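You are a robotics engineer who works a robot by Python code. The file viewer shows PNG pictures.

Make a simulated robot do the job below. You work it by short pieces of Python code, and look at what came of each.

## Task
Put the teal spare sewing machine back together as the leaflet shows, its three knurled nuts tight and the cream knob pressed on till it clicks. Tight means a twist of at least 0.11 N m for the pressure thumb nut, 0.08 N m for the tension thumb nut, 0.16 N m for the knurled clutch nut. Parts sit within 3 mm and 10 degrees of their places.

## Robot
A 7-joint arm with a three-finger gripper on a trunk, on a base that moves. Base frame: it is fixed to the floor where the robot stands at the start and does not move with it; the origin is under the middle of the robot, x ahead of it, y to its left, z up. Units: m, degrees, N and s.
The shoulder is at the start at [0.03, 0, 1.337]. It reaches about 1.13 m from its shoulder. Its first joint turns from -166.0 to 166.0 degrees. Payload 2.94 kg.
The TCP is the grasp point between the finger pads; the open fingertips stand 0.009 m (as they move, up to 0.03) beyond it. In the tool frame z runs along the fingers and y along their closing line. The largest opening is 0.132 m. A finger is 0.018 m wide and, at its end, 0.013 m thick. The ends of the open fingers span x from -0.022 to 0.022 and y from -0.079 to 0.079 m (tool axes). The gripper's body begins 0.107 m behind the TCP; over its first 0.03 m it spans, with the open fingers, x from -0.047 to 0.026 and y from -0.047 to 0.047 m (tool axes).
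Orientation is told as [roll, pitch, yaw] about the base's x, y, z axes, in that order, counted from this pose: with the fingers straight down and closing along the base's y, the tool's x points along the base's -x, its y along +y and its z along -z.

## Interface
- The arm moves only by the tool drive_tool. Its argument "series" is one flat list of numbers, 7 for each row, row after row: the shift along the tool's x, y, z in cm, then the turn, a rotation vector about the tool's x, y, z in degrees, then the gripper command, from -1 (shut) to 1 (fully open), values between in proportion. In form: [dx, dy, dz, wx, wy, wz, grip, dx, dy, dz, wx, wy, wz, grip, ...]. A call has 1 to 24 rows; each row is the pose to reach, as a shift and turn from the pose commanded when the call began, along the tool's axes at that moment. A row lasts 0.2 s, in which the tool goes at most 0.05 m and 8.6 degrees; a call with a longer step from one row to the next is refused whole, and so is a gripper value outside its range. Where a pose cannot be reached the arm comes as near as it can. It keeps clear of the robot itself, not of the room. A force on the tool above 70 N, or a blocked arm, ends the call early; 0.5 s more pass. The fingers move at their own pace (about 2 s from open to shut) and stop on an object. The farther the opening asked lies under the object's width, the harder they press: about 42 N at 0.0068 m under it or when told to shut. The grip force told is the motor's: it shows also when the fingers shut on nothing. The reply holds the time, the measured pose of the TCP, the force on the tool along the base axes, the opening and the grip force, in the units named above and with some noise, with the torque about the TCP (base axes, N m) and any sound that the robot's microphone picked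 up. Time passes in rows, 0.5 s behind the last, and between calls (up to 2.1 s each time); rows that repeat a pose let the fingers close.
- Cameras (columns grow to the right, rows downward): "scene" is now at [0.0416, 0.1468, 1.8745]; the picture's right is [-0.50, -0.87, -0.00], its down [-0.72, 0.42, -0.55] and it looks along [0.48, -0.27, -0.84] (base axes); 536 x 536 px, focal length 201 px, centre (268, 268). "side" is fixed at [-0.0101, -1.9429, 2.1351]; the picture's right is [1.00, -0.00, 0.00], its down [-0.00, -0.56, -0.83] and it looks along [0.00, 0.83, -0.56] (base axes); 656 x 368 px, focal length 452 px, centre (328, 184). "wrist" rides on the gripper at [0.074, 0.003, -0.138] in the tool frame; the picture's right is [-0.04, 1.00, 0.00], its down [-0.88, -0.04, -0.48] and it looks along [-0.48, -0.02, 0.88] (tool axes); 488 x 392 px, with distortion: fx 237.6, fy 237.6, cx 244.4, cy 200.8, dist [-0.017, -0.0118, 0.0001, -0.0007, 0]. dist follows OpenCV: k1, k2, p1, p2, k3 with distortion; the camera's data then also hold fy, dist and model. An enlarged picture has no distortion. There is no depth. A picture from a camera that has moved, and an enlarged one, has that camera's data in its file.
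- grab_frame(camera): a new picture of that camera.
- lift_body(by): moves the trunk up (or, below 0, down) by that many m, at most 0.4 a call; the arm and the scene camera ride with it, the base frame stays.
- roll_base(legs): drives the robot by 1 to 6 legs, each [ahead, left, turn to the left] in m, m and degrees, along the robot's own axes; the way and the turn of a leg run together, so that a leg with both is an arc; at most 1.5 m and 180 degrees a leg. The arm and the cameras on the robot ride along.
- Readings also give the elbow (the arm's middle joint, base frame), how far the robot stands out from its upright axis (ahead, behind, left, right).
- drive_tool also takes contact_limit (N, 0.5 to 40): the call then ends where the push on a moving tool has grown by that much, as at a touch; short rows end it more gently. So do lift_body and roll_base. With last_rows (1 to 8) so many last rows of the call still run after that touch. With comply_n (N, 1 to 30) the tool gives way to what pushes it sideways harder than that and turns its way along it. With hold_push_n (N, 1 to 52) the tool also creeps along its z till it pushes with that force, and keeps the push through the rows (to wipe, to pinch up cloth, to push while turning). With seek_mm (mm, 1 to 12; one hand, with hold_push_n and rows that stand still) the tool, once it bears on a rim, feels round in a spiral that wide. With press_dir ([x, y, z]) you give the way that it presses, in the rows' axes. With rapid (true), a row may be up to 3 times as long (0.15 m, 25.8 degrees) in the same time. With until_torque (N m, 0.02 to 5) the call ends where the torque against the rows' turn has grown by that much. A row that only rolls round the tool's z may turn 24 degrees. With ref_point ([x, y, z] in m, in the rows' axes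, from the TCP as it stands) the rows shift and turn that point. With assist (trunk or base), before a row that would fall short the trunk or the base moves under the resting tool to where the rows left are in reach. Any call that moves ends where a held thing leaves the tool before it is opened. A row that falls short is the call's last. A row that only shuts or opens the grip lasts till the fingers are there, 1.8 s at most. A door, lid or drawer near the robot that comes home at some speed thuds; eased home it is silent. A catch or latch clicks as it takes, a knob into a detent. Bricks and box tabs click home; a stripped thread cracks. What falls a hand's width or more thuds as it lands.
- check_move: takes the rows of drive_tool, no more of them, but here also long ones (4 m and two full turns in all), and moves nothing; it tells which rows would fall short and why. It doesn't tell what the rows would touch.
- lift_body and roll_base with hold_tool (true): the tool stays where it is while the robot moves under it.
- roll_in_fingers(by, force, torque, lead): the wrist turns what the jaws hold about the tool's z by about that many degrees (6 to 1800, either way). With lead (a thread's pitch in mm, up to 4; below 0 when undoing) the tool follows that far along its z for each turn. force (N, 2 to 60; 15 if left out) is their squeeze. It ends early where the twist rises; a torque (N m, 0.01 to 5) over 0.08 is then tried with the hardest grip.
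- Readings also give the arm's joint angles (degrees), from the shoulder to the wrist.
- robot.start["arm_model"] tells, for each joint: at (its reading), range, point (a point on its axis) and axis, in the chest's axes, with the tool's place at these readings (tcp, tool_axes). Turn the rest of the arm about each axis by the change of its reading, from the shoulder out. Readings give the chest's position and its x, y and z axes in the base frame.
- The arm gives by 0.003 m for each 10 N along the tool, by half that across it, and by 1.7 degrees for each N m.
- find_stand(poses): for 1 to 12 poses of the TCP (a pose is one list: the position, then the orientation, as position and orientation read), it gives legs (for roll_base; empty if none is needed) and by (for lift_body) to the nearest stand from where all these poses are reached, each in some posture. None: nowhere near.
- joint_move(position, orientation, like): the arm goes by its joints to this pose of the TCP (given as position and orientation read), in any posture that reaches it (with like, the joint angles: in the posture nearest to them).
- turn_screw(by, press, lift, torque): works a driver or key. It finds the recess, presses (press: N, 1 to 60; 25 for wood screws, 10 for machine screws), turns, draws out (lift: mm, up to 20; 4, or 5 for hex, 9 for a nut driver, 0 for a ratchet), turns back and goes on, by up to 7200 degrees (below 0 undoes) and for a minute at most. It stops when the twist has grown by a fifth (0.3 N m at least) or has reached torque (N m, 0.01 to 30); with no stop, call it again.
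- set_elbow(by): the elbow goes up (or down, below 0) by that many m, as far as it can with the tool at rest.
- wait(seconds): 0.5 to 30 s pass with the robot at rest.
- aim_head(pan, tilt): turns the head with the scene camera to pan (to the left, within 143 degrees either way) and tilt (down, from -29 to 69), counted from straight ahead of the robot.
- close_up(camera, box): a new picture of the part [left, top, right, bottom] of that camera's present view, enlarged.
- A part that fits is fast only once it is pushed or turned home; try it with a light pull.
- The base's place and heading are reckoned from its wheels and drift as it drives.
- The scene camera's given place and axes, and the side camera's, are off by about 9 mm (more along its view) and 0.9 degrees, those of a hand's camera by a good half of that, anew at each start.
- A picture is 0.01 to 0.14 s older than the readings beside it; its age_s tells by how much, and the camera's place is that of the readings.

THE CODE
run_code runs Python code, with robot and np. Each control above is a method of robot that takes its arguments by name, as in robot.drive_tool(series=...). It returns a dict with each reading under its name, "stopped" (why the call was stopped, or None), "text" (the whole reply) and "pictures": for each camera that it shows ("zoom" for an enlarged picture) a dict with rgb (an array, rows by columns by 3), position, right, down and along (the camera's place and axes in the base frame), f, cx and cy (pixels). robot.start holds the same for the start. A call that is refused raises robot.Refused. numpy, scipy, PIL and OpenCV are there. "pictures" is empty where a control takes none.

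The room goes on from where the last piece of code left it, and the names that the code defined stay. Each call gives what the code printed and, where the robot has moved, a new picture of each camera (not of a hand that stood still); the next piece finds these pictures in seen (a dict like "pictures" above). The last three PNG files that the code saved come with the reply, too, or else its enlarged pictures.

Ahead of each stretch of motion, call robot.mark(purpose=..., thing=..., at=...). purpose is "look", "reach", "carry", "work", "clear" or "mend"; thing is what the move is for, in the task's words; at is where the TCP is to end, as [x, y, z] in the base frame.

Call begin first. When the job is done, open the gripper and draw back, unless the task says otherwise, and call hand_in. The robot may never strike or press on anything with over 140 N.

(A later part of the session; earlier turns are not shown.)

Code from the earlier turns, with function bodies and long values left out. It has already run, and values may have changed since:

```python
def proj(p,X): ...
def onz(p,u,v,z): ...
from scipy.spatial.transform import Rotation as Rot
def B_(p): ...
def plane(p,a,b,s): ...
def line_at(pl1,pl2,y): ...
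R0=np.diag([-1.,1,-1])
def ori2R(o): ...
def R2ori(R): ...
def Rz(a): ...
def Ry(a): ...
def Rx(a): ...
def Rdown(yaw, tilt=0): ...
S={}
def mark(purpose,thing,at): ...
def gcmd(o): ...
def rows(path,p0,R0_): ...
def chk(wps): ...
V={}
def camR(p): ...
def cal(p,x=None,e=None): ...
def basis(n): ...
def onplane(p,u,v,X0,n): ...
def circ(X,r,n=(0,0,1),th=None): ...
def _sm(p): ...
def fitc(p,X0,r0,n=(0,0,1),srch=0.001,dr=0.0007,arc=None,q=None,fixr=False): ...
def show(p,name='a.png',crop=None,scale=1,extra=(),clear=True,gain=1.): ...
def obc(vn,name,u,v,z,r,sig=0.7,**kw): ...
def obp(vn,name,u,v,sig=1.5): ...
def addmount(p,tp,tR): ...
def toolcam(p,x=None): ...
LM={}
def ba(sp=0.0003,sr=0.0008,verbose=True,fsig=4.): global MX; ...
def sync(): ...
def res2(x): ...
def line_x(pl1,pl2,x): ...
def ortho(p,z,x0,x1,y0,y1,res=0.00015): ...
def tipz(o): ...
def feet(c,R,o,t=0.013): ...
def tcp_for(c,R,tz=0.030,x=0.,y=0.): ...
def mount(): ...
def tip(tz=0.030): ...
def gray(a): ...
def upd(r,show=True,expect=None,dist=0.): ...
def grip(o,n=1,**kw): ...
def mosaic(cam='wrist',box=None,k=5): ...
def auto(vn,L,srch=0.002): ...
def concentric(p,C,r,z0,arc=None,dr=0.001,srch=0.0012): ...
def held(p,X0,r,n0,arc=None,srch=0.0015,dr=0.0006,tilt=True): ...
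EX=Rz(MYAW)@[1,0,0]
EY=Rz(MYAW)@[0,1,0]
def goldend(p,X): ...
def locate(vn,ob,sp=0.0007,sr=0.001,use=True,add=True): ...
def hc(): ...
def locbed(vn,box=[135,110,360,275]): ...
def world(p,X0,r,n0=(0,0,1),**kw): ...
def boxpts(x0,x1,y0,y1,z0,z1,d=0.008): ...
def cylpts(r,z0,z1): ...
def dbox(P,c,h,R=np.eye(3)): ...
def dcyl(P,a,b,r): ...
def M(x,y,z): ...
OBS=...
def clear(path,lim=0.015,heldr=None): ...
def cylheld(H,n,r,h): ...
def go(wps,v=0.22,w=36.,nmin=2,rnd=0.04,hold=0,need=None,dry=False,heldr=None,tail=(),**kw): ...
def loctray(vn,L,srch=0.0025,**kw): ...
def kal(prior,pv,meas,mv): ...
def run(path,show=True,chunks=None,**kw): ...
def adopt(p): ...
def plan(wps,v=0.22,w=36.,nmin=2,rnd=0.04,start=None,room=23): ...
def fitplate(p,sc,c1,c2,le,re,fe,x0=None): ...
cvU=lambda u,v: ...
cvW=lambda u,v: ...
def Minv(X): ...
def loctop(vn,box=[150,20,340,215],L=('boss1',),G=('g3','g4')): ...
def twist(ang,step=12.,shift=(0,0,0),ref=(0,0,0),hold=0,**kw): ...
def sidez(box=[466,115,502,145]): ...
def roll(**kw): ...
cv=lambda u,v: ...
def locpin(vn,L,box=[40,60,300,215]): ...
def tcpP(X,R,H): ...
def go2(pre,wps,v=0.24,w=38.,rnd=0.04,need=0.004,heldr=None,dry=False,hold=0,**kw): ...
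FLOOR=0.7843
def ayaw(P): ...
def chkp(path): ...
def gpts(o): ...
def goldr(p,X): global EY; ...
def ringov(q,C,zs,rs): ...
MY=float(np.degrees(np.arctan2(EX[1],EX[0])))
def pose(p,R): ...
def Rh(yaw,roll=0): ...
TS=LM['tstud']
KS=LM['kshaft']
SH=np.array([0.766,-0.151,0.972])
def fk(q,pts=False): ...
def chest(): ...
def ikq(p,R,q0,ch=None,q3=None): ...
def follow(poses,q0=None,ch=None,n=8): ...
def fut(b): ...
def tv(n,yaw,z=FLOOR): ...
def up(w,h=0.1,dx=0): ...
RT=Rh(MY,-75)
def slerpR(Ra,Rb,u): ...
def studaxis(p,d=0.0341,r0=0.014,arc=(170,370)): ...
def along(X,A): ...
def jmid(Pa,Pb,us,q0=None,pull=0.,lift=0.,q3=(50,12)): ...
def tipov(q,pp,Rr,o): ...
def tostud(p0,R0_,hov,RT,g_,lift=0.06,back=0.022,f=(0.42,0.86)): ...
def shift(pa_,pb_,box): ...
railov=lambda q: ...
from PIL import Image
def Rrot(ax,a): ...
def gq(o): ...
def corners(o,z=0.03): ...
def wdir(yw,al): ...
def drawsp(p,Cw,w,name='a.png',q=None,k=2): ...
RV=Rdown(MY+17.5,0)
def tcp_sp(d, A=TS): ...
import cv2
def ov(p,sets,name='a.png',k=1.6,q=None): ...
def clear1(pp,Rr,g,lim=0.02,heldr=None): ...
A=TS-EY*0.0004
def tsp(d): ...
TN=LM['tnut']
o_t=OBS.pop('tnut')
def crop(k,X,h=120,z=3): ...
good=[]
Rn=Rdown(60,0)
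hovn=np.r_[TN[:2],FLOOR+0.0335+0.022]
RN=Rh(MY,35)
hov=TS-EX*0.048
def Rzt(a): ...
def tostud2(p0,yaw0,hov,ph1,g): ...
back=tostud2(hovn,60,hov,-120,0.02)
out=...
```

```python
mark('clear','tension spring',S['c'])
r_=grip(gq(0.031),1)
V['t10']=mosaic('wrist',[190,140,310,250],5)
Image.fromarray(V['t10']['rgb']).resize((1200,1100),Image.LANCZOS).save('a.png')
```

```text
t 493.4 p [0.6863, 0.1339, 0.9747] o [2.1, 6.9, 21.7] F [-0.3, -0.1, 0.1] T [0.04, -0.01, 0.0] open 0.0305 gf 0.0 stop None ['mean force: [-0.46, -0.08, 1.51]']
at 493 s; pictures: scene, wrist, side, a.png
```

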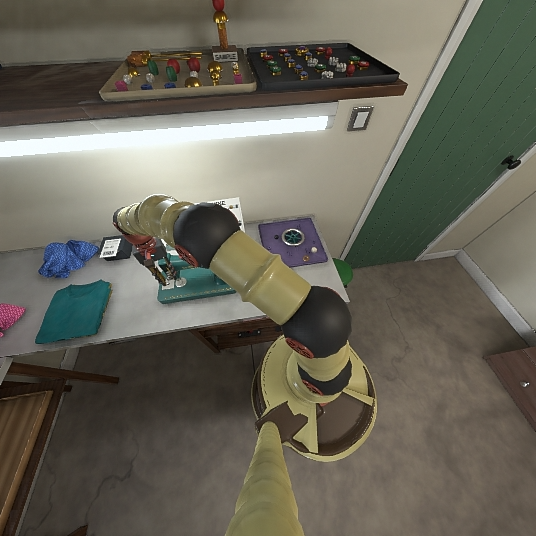

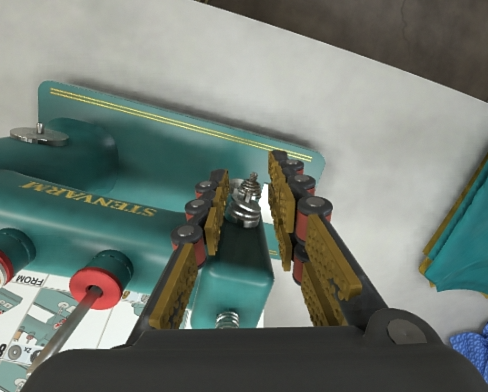

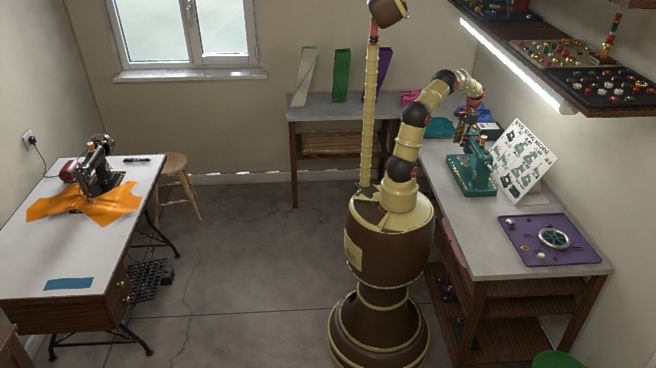

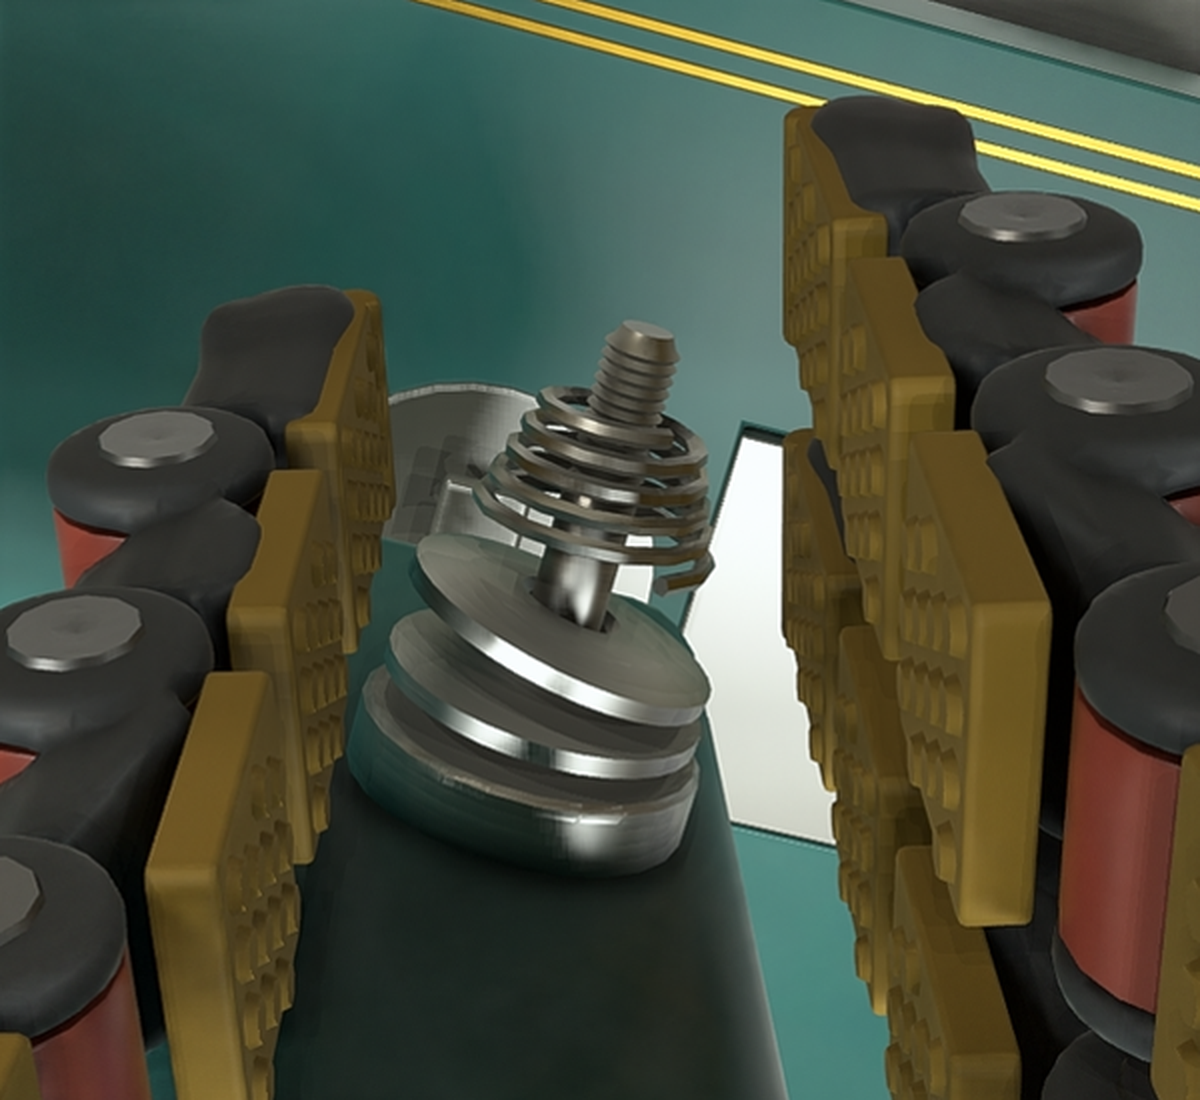

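```python
g0=S['g']; R_=S['R'].copy(); c0=S['c'].copy()
cor=np.array([-0.009,-0.01525,0.0225])
X=S['p']+R_@cor-A; print('corner',X@EX,X@EY,X[2])
def tcor(a,l): return c0+EX*(a-X@EX)+EY*(l-X@EY)
pts=[(X@EX-0.005,X@EY),(X@EX-0.010,X@EY+0.0003),(0.0045,X@EY+0.002),(0.0015,-0.0105),(0.0010,-0.0068),(0.002,-0.0046),(0.004,-0.0044)]+[(a,-0.0044) for a in np.arange(0.007,0.0195,0.003)]
path=[(tcor(*x),R_,g0) for x in pts]
clear(path,0.012)
mark('work','tension spring',path[-1][0])
r_=run(path,contact_limit=3.5)
X2=S['p']+S['R']@cor-A; print('corner',X2@EX,X2@EY,X2[2])
V['t11']=mosaic('wrist',[180,140,300,250],5)
Image.fromarray(V['t11']['rgb']).resize((1200,1100),Image.LANCZOS).save('a.png')
```

```text
corner 0.02047309235067067 -0.014993633031802444 -0.00018621176499156178
clearance {'head': (0.0049, 11), 'arm': (0.0075, 11), 'tstud': (0.0043, 11)} rows 12
t 496.3 p [0.6773, 0.1448, 0.9736] o [2.1, 7.0, 21.6] F [-2.3, -0.7, -0.8] T [-0.07, 0.06, -0.02] open 0.0305 gf 0.1 stop stopped in row 12: the force on the tool changed by as much as was asked; the commanded pose now lies on the row's line, as far along as the tool got ["stopped in row 12: the force on the tool changed by as much as was asked; the commanded pose now lies on the row's line, as far along as the tool got"]
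   meas err mm [-7.4  0.2 -0.4] q [-26.3  18.1  42.7  58.4   5.8  65.7  27.3] elbow [0.4692, -0.1565, 1.4115]
corner 0.011737156944387392 -0.0036495625594198553 -0.0009469042664824734
at 496 s; pictures: scene, wrist, side, a.png
```

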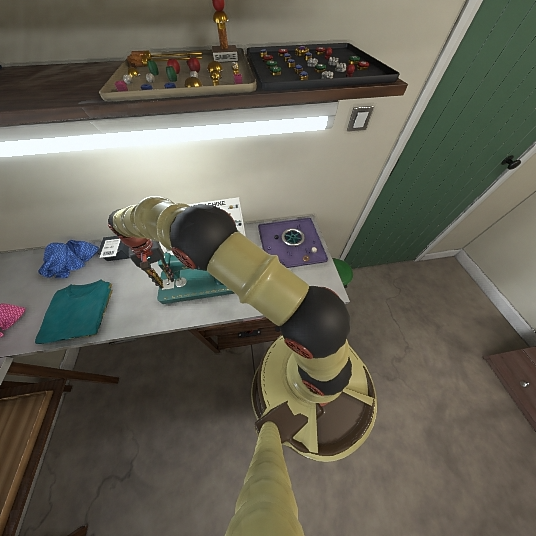

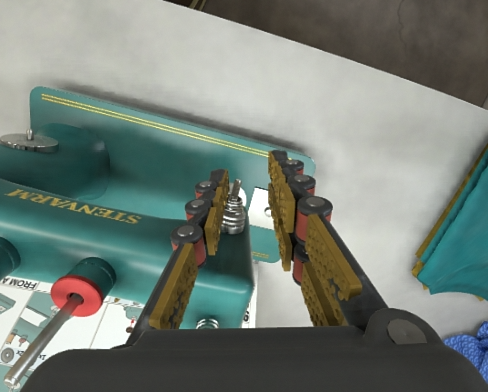

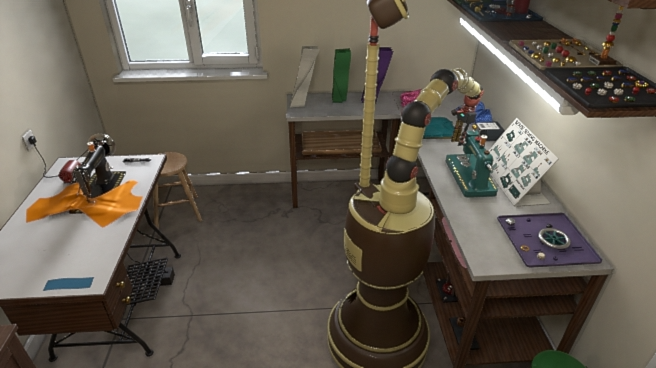

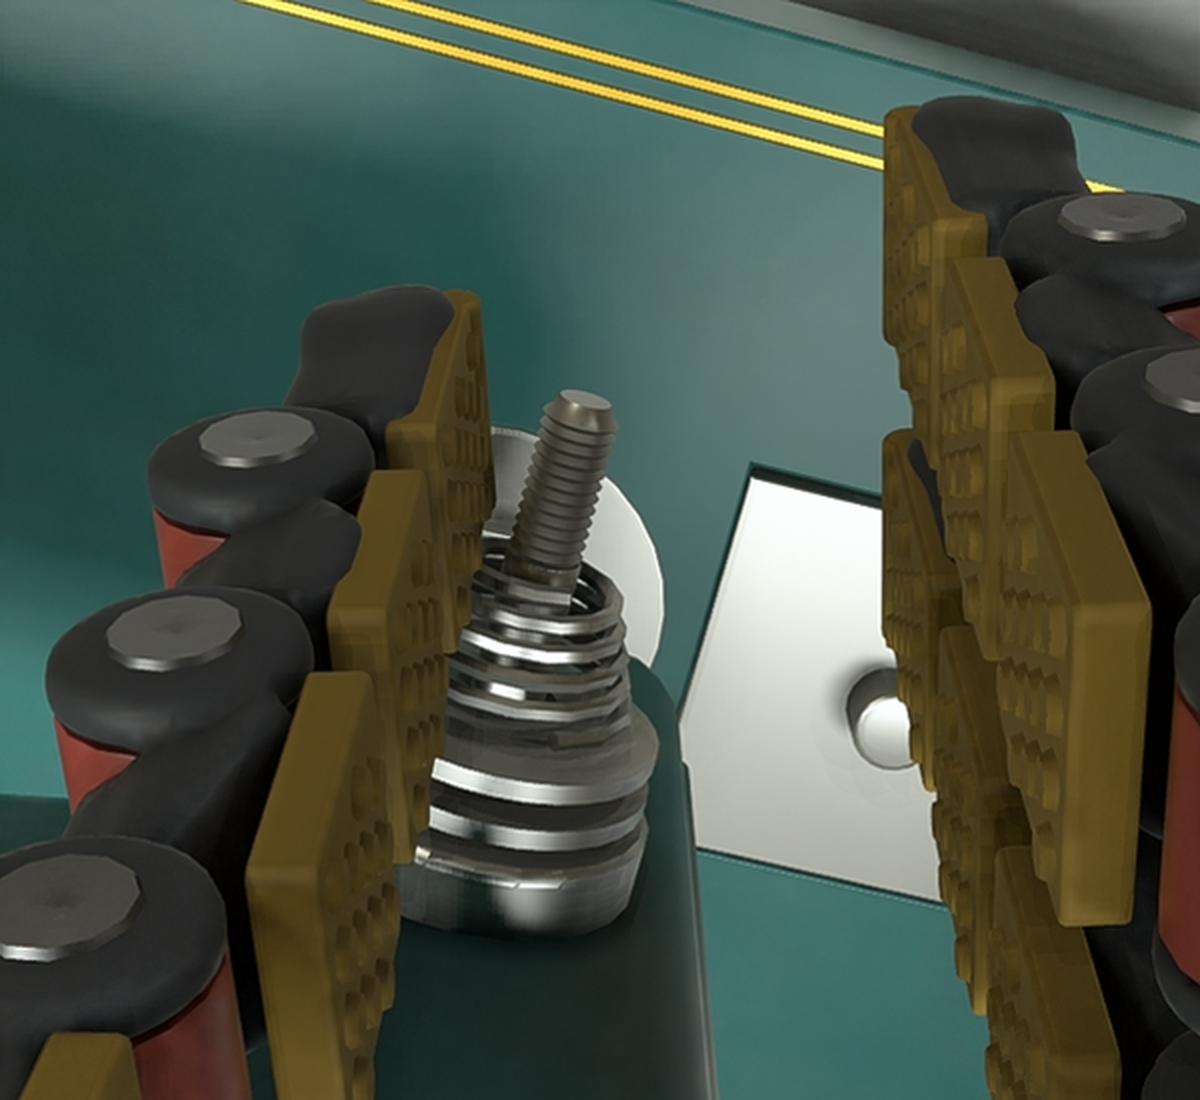

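```python
OBS['tstack']=lambda P: dcyl(P,TS+EX*0.013,TS+EX*0.033,0.013)
c0=S['c'].copy(); R_=S['R'].copy()
pre=[(c0-EX*0.003-EY*0.002+np.array([0,0,0.001]),R_,g0),(c0-EX*0.011-EY*0.004+np.array([0,0,0.006]),R_,g0)]
wps=[(c0-EX*0.035-EY*0.012+np.array([0,0,0.03]),slerpR(R_,RV,0.7),g0),(np.array([0.635,0.04,0.995]),Rdown(25,0),g0),(np.array([0.675,-0.20,0.96]),Rdown(38,0),0.034),(hovn+np.array([-0.02,0.005,0.04]),Rn,0.034),(hovn,Rn,0.034)]
path=go2(pre,wps,v=0.24,w=36,dry=True,need=0.003)
if chkp(path):
    mark('reach','tension thumb nut',hovn)
    r_=go2(pre,wps,v=0.24,w=36,need=0.003)
V['tn1']=mosaic('wrist',[150,90,350,260],5)
p=V['tn1']; ov(p,[circ(TN,0.0098)[::3],circ(LM['hold1'],0.0088)[::3]],k=1.2)
```

```text
clearance {'tstud': (0.0108, 0), 'tnut': (0.0113, 21), 'tstack': (0.0132, 0)} rows 22
chunks [24]
every row is in reach
clearance {'tstud': (0.0108, 0), 'tnut': (0.0113, 21), 'tstack': (0.0132, 0)} rows 22
chunks [24]
t 502.2 p [1.0119, -0.3486, 0.8412] o [0.0, -0.2, 60.1] F [1.1, 0.3, 0.9] T [-0.01, 0.01, 0.02] open 0.0335 gf 0.0 stop None []
   meas err mm [ 0.5 -1.5  1.3] q [ 22.9  34.5  40.7  50.5   0.3  53.9 -57.9] elbow [0.6429, -0.3631, 1.3211]
at 502 s; pictures: scene, wrist, side, a.png
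```

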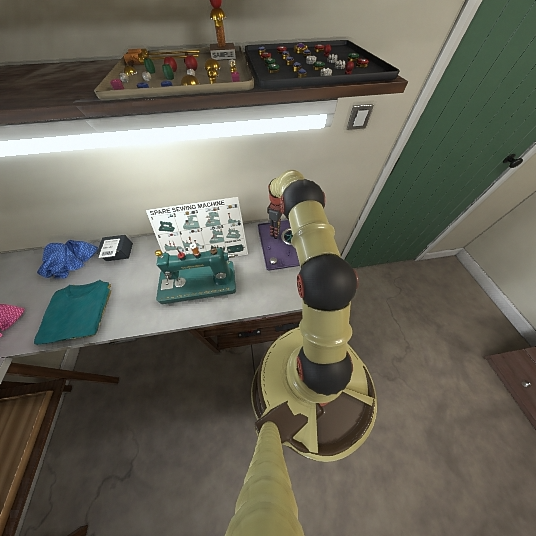

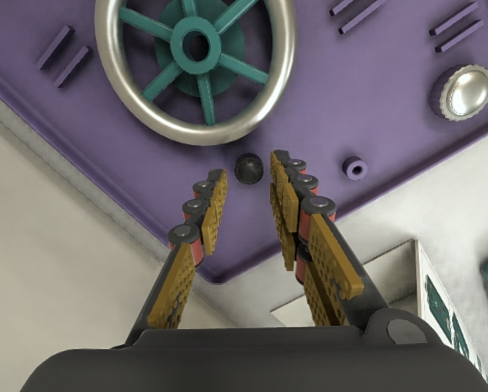

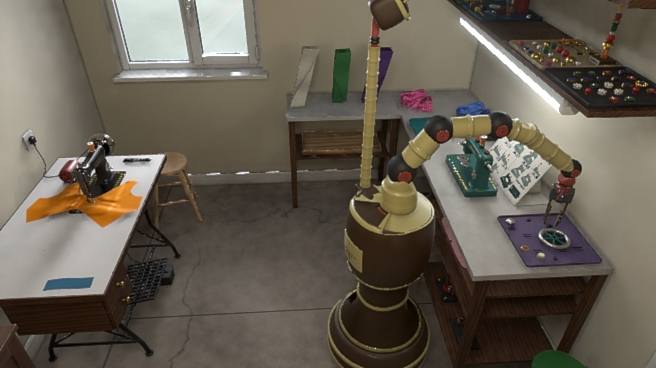

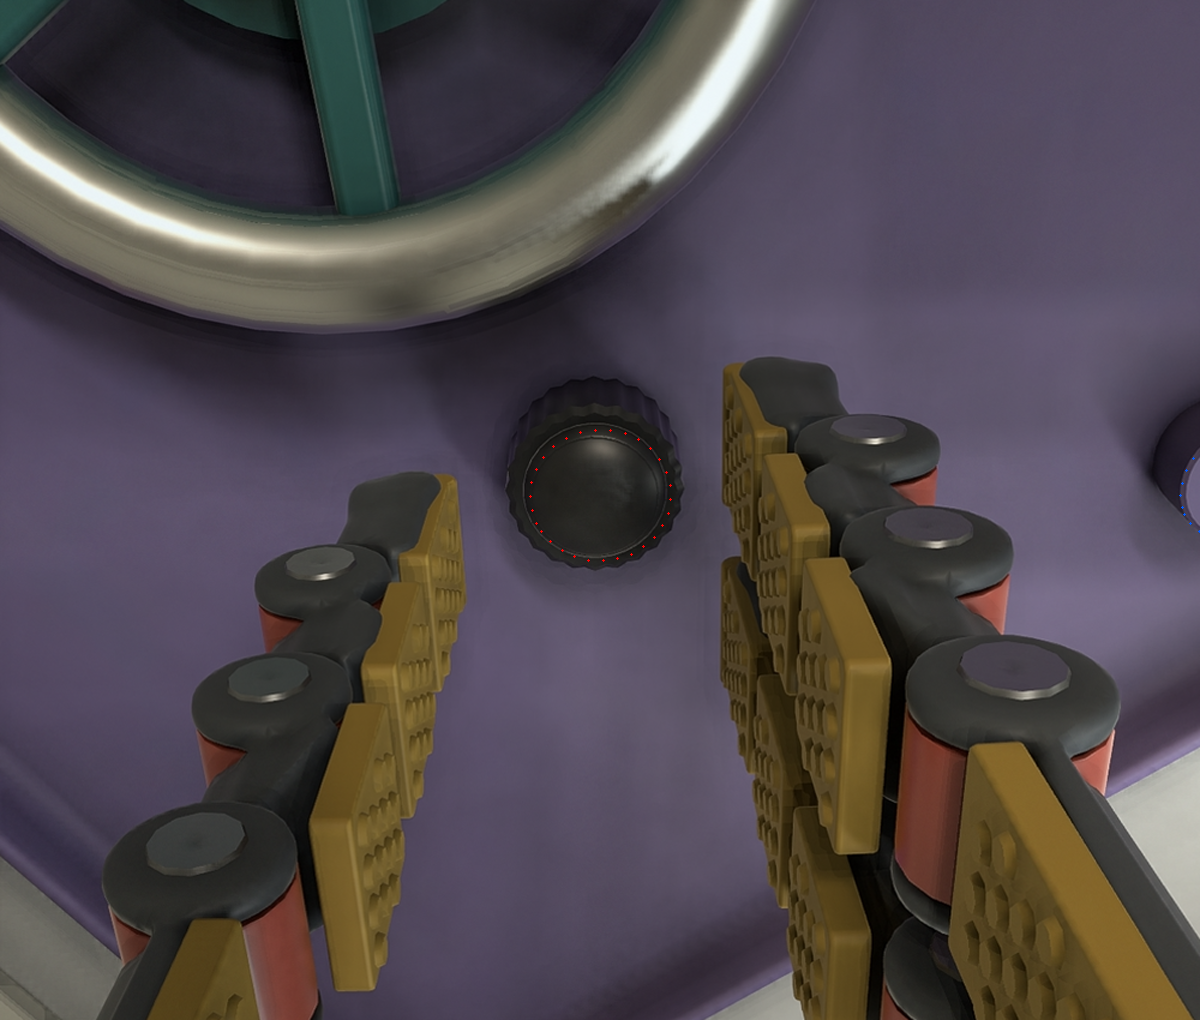

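```python
V['wh1']=mosaic('wrist',[80,0,320,160],5)
q=cal(V['tn1'])
C=onz(q,595/1.2,488/1.2,0.797); print(C,TN, np.linalg.norm(onz(q,507/1.2,488/1.2,0.797)-onz(q,683/1.2,488/1.2,0.797)))
pgn=np.r_[C[:2],FLOOR+0.0328]+Rn[:,1]*(-0.0003)
OBS.pop('tnut')
mark('reach','tension thumb nut',pgn)
r_=go([(pgn,Rn,0.034)],v=0.05,need=0.001)
V['tn2']=mosaic('wrist',[190,130,310,230],5)
t=toolcam(V['tn2']); zt=S['p'][2]-0.797
ov(V['tn2'],[circ(np.array([0,0,zt]),0.0121)[::3]],q=t,k=2); print(zt,S['p'],S['c'])
```

```text
[ 1.0104 -0.3485  0.797 ] [ 1.0104 -0.3472  0.7974] 0.02452476881943359
clearance {'bench': (0.0081, 5), 'wheel': (0.0142, 4), 'tray': (0.0028, 5)} rows 6
t 503.8 p [1.0107, -0.3478, 0.8164] o [0.0, -0.2, 60.1] F [-0.2, 0.1, 0.5] T [-0.01, 0.01, 0.0] open 0.0335 gf 0.1 stop None []
   meas err mm [-0.3  1.2 -0.6] q [ 22.8  36.3  41.1  50.    0.3  52.1 -57.8] elbow [0.6537, -0.3617, 1.3079]
0.0197149357306714 [ 1.0104 -0.3478  0.8167] [ 1.0105 -0.3481  0.8168]
at 504 s; pictures: scene, wrist, side, a.png
```

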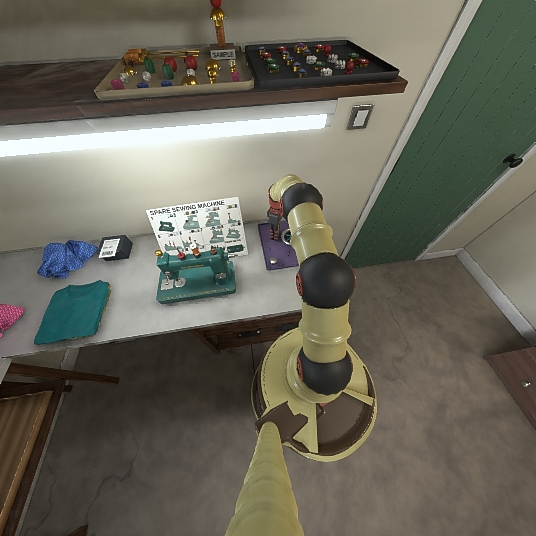

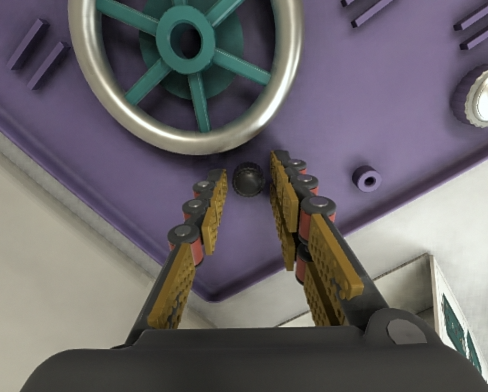

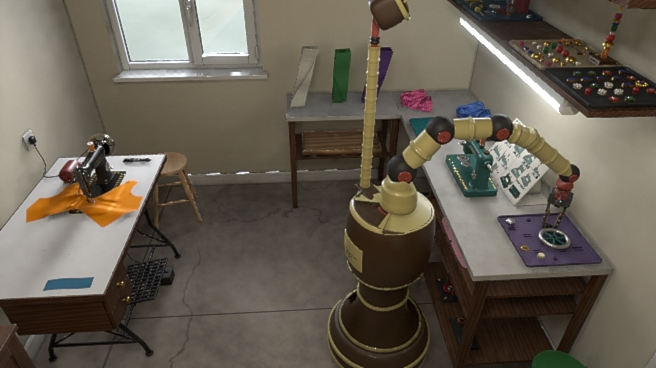

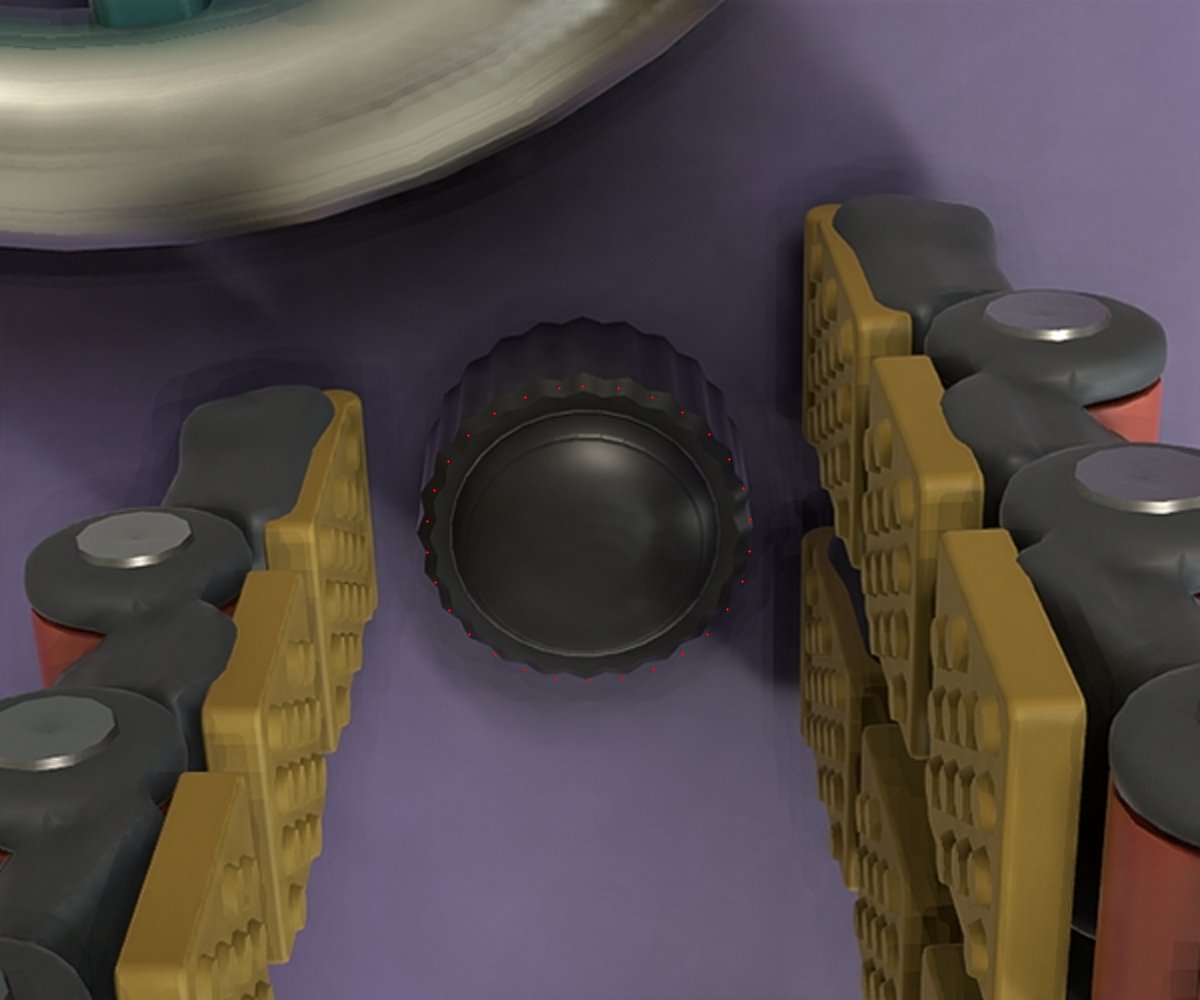

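```python
r_=grip(gq(0.019),2)
V['tn3']=mosaic('wrist',[190,130,310,230],5)
V['wh2']=mosaic('wrist',[60,0,320,170],5)
t=toolcam(V['tn3'])
ov(V['tn3'],[circ(np.array([0,0.0003,zt]),0.0121)[::3],circ(np.array([0,0.0003,zt]),0.0100)[::3]],q=t,k=2)
Image.fromarray(V['wh2']['rgb']).save('b.png')
ztip_nut=S['p'][2]-FLOOR; print(ztip_nut)
```

```text
t 505.3 p [1.0114, -0.3463, 0.8164] o [0.1, 0.0, 60.0] F [0.7, 1.0, 0.0] T [0.05, 0.05, -0.01] open 0.0241 gf 23.5 stop None ['mean force: [0.04, -0.09, -0.1]']
0.03224456967411726
at 505 s; pictures: scene, wrist, side, a.png, b.png
```

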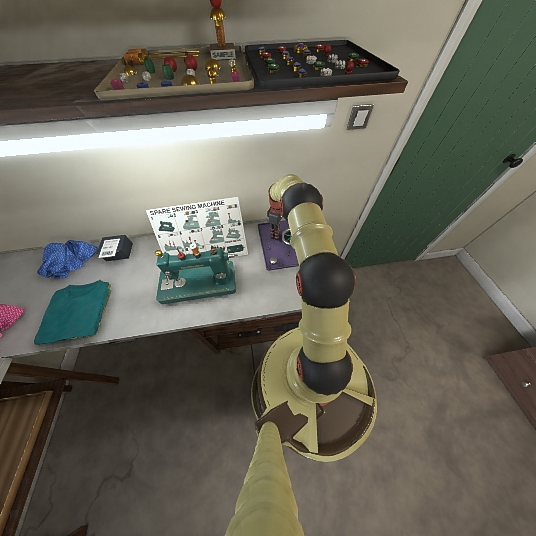

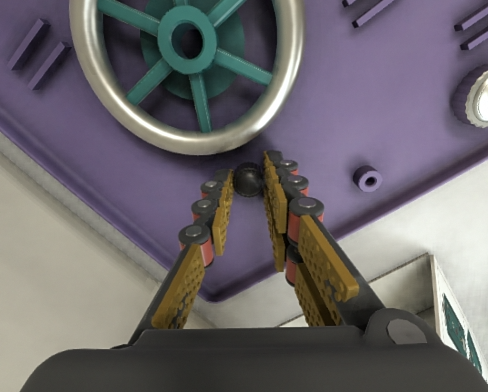

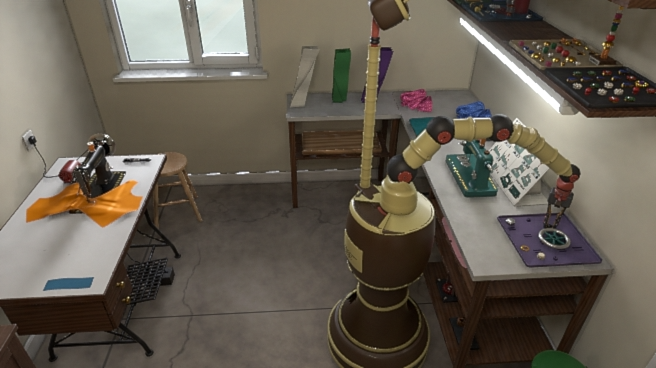

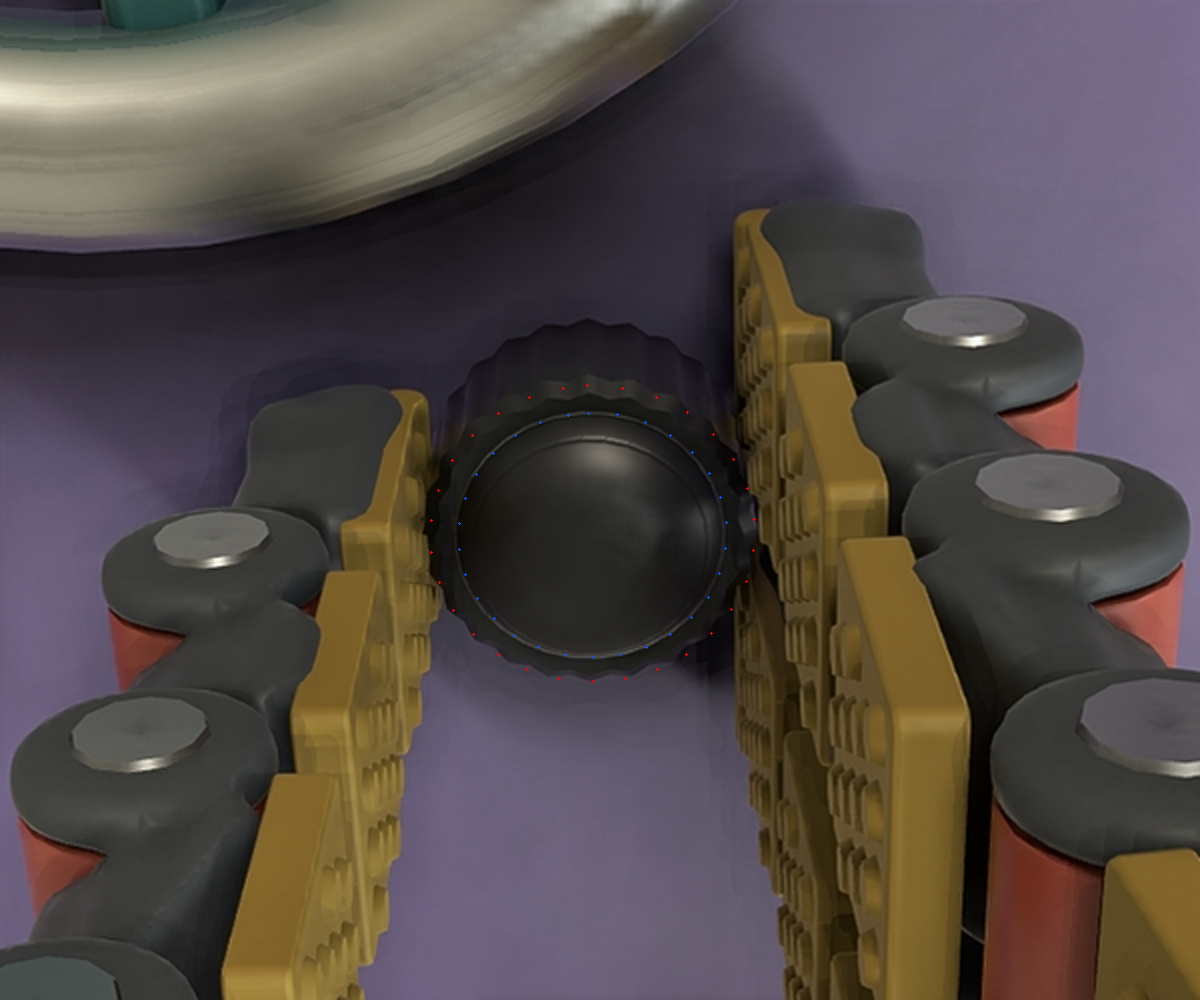

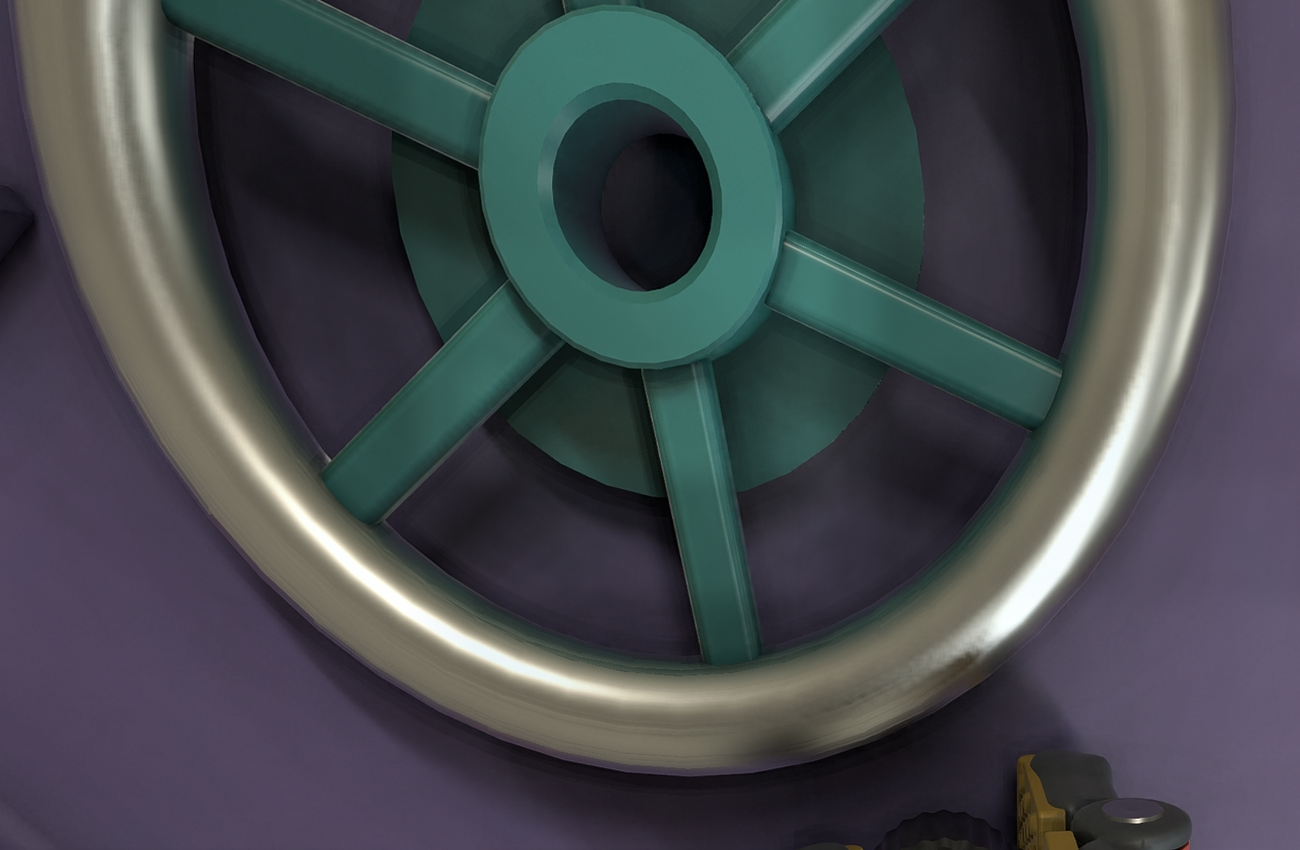

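```python
g_=S['g']; Hnut=np.array([0,0.0003,0.0323])
RN=RT@Rzt(-120)
hov=TS-EX*0.018-RN@Hnut
wps=tostud2(S['c'],60,hov,-120,g_)
hr=cylheld(np.array([0,0,0.0255]),np.array([0,0,1.]),0.0123,0.007) if False else None
path=go(wps,v=0.24,w=36,dry=True,need=0.002)
if chkp(path):
    mark('carry','tension thumb nut',hov)
    r_=go(wps,v=0.24,w=36,need=0.002)
print(r_['stopped'])
V['t12']=mosaic('wrist',[190,110,310,220],5)
ov(V['t12'],[circ(TS,0.003,EX)[::4],circ(TS+EX*0.0333,0.014,EX)[::2],circ(TS+EX*0.013,0.003,EX)[::4]],k=2)
```

```text
clearance {'bench': (0.0113, 0), 'tray': (0.006, 0)} rows 34
every row is in reach
clearance {'bench': (0.0113, 0), 'tray': (0.006, 0)} rows 34
t 509.7 p [0.6574, -0.1475, 0.9408] o [-33.2, 33.4, 109.1] F [0.1, -0.5, -0.2] T [0.01, -0.05, 0.0] open 0.0241 gf 24.2 stop None []
t 513.7 p [0.6246, 0.1336, 0.9494] o [90.7, 74.6, -85.0] F [0.1, 0.2, -0.1] T [0.03, 0.0, -0.01] open 0.0241 gf 24.4 stop None []
   meas err mm [-1.2 -0.8 -1.9] q [ -57.4   15.1   70.5   70.2 -100.8   85.5  -38.7] elbow [0.3319, -0.0957, 1.3084]
None
at 514 s; pictures: scene, wrist, side, a.png
```

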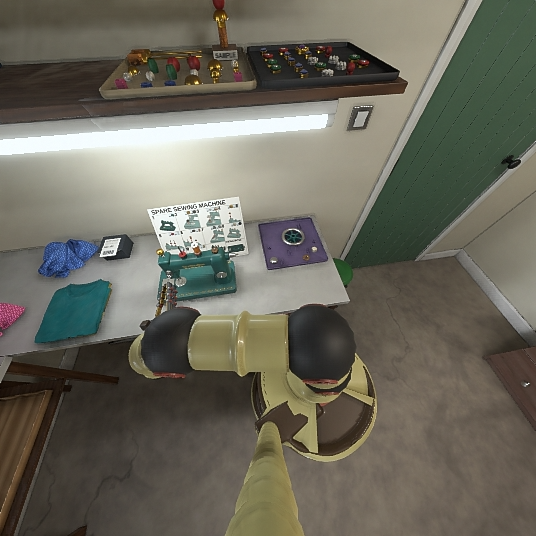

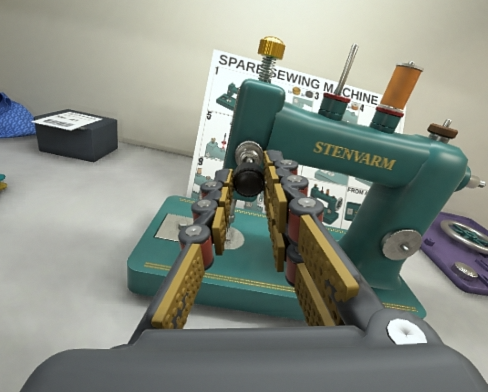

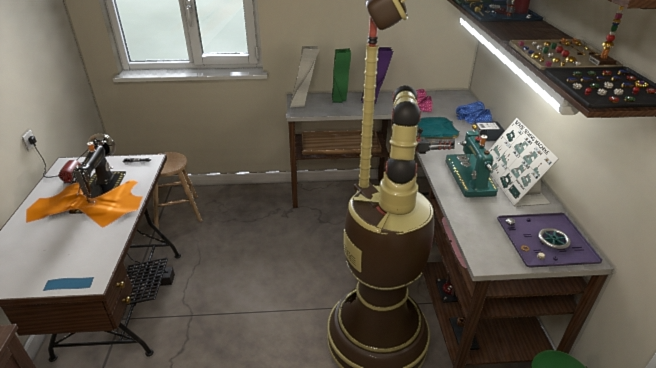

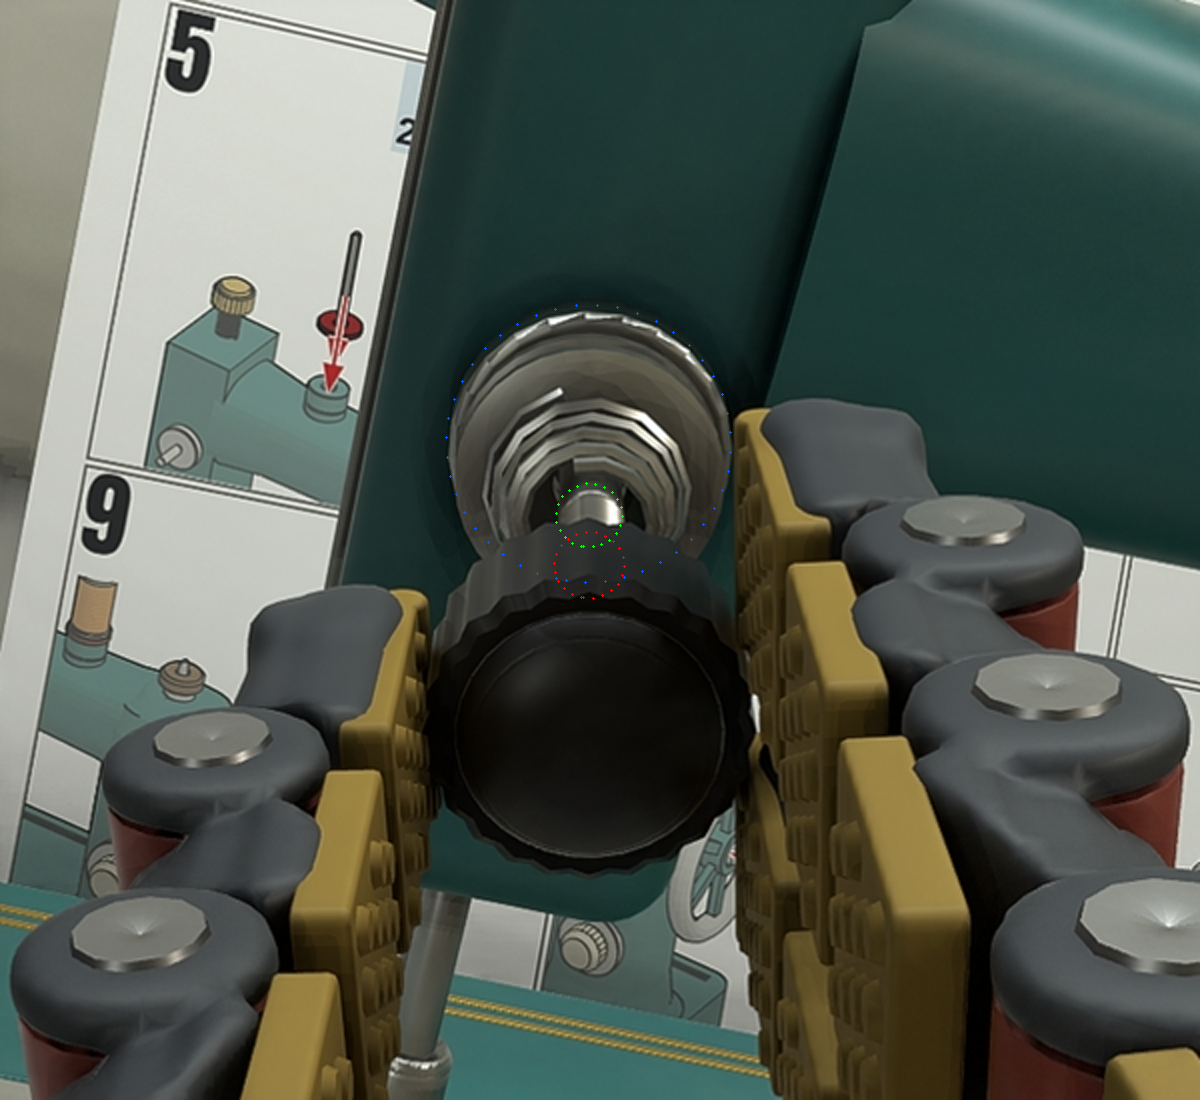

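```python
V['m12']=mosaic('wrist',[330,90,488,290],6)
A=studaxis(V['t12'],arc=(160,380))
print(np.round((A-TS)*1000,2))
X=S['p']+S['R']@Hnut-A; print(X@EX,X@EY,X[2], S['p']-S['c'])
ov(V['t12'],[circ(A,0.003,EX)[::4],circ(A+EX*0.0341,0.014,EX)[::2],circ(A+EX*0.013,0.003,EX)[::4]],k=2)
ov(V['m12'],[circ(KS,0.003,EX)[::4],SH,circ(KS+EX*0.011,0.021,EX)[::2]],k=1,name='b.png')
```

```text
base off [ 0.02 -0.33 -0.8 ] 27.94
[ 0.02 -0.33 -0.8 ]
-0.019255105507745784 -0.00020374807564561872 -0.000989404533693894 [-0.0002 -0.0001 -0.0003]
at 514 s; pictures: a.png, b.png
```

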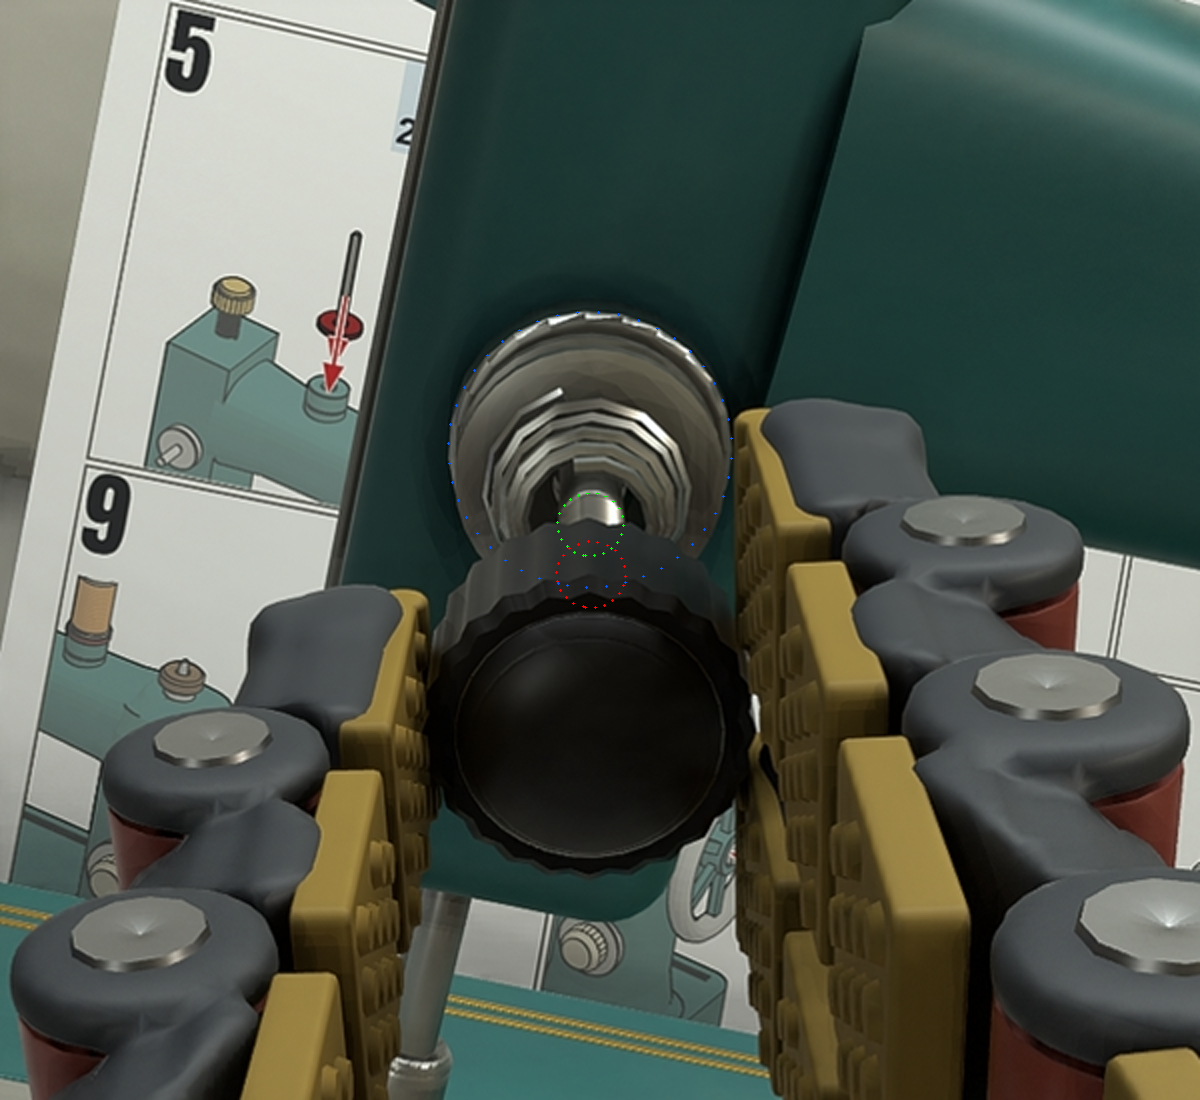

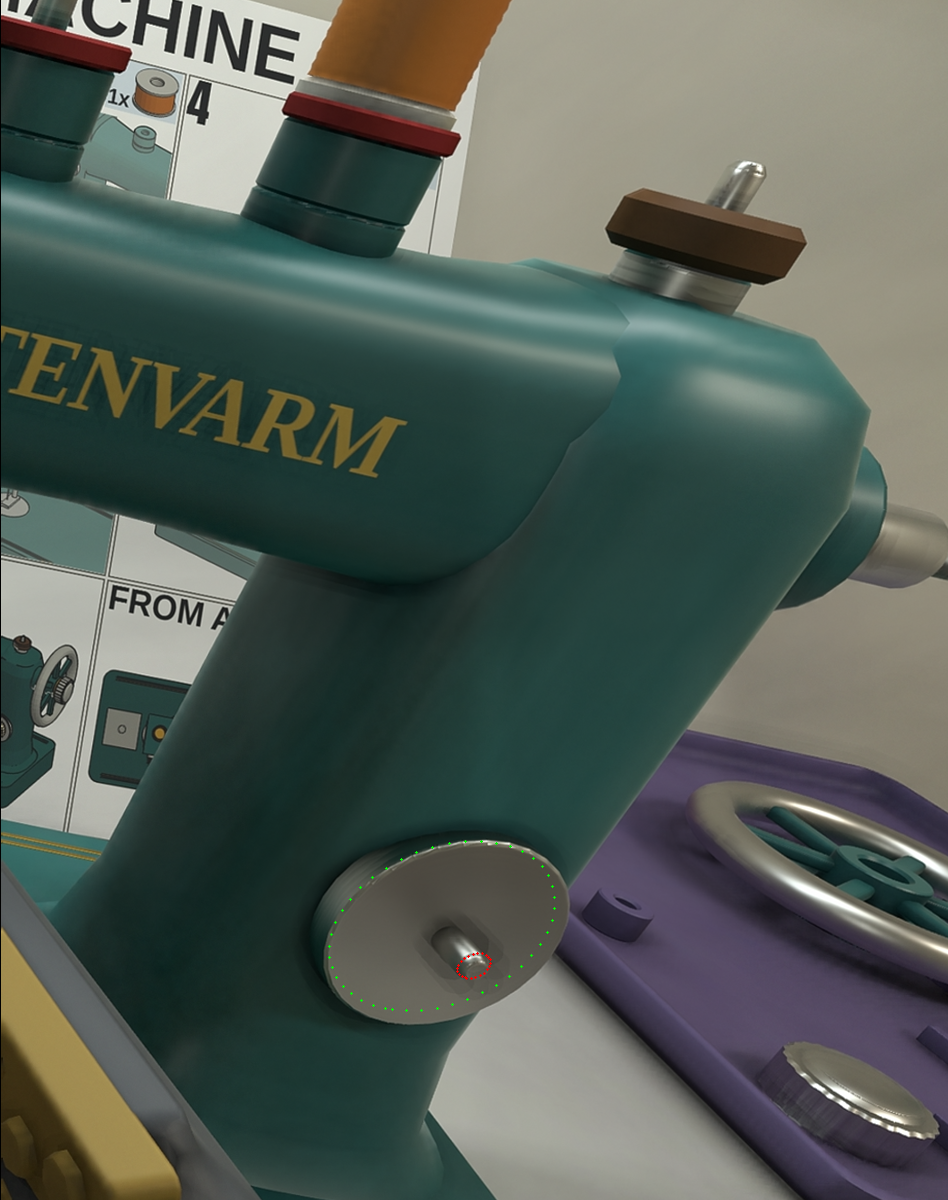

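```python
A=A+np.array([0,0,0.0002])
dp=S['c']-S['p']
def tn(d): return A+EX*d-RN@Hnut+dp
mark('carry','tension thumb nut',tn(0.007))
path=[(tn(d),RN,g_) for d in (-0.016,-0.012,-0.008,-0.005,-0.003,-0.001,0.001,0.003,0.005,0.007,0.009)]
r_=run(path,contact_limit=4)
X=S['p']+S['R']@Hnut-A; print(X@EX,X@EY,X[2])
V['t13']=mosaic('wrist',[190,120,310,220],5)
Image.fromarray(V['t13']['rgb']).resize((1200,1000),Image.LANCZOS).save('a.png')
```

```text
t 516.6 p [0.6523, 0.1357, 0.9503] o [90.8, 75.2, -85.5] F [-1.4, -1.7, -1.1] T [0.01, -0.01, -0.04] open 0.0241 gf 23.9 stop stopped in row 11: the force on the tool changed by as much as was asked; the commanded pose now lies on the row's line, as far along as the tool got ["stopped in row 11: the force on the tool changed by as much as was asked; the commanded pose now lies on the row's line, as far along as the tool got"]
   meas err mm [-1.   0.2 -0.6] q [ -54.4   16.3   69.6   69.1 -103.    84.3  -38.9] elbow [0.3471, -0.0971, 1.3089]
0.008190437263629724 0.00029509529618935114 -0.00012670424683913772
at 517 s; pictures: scene, wrist, side, a.png
```

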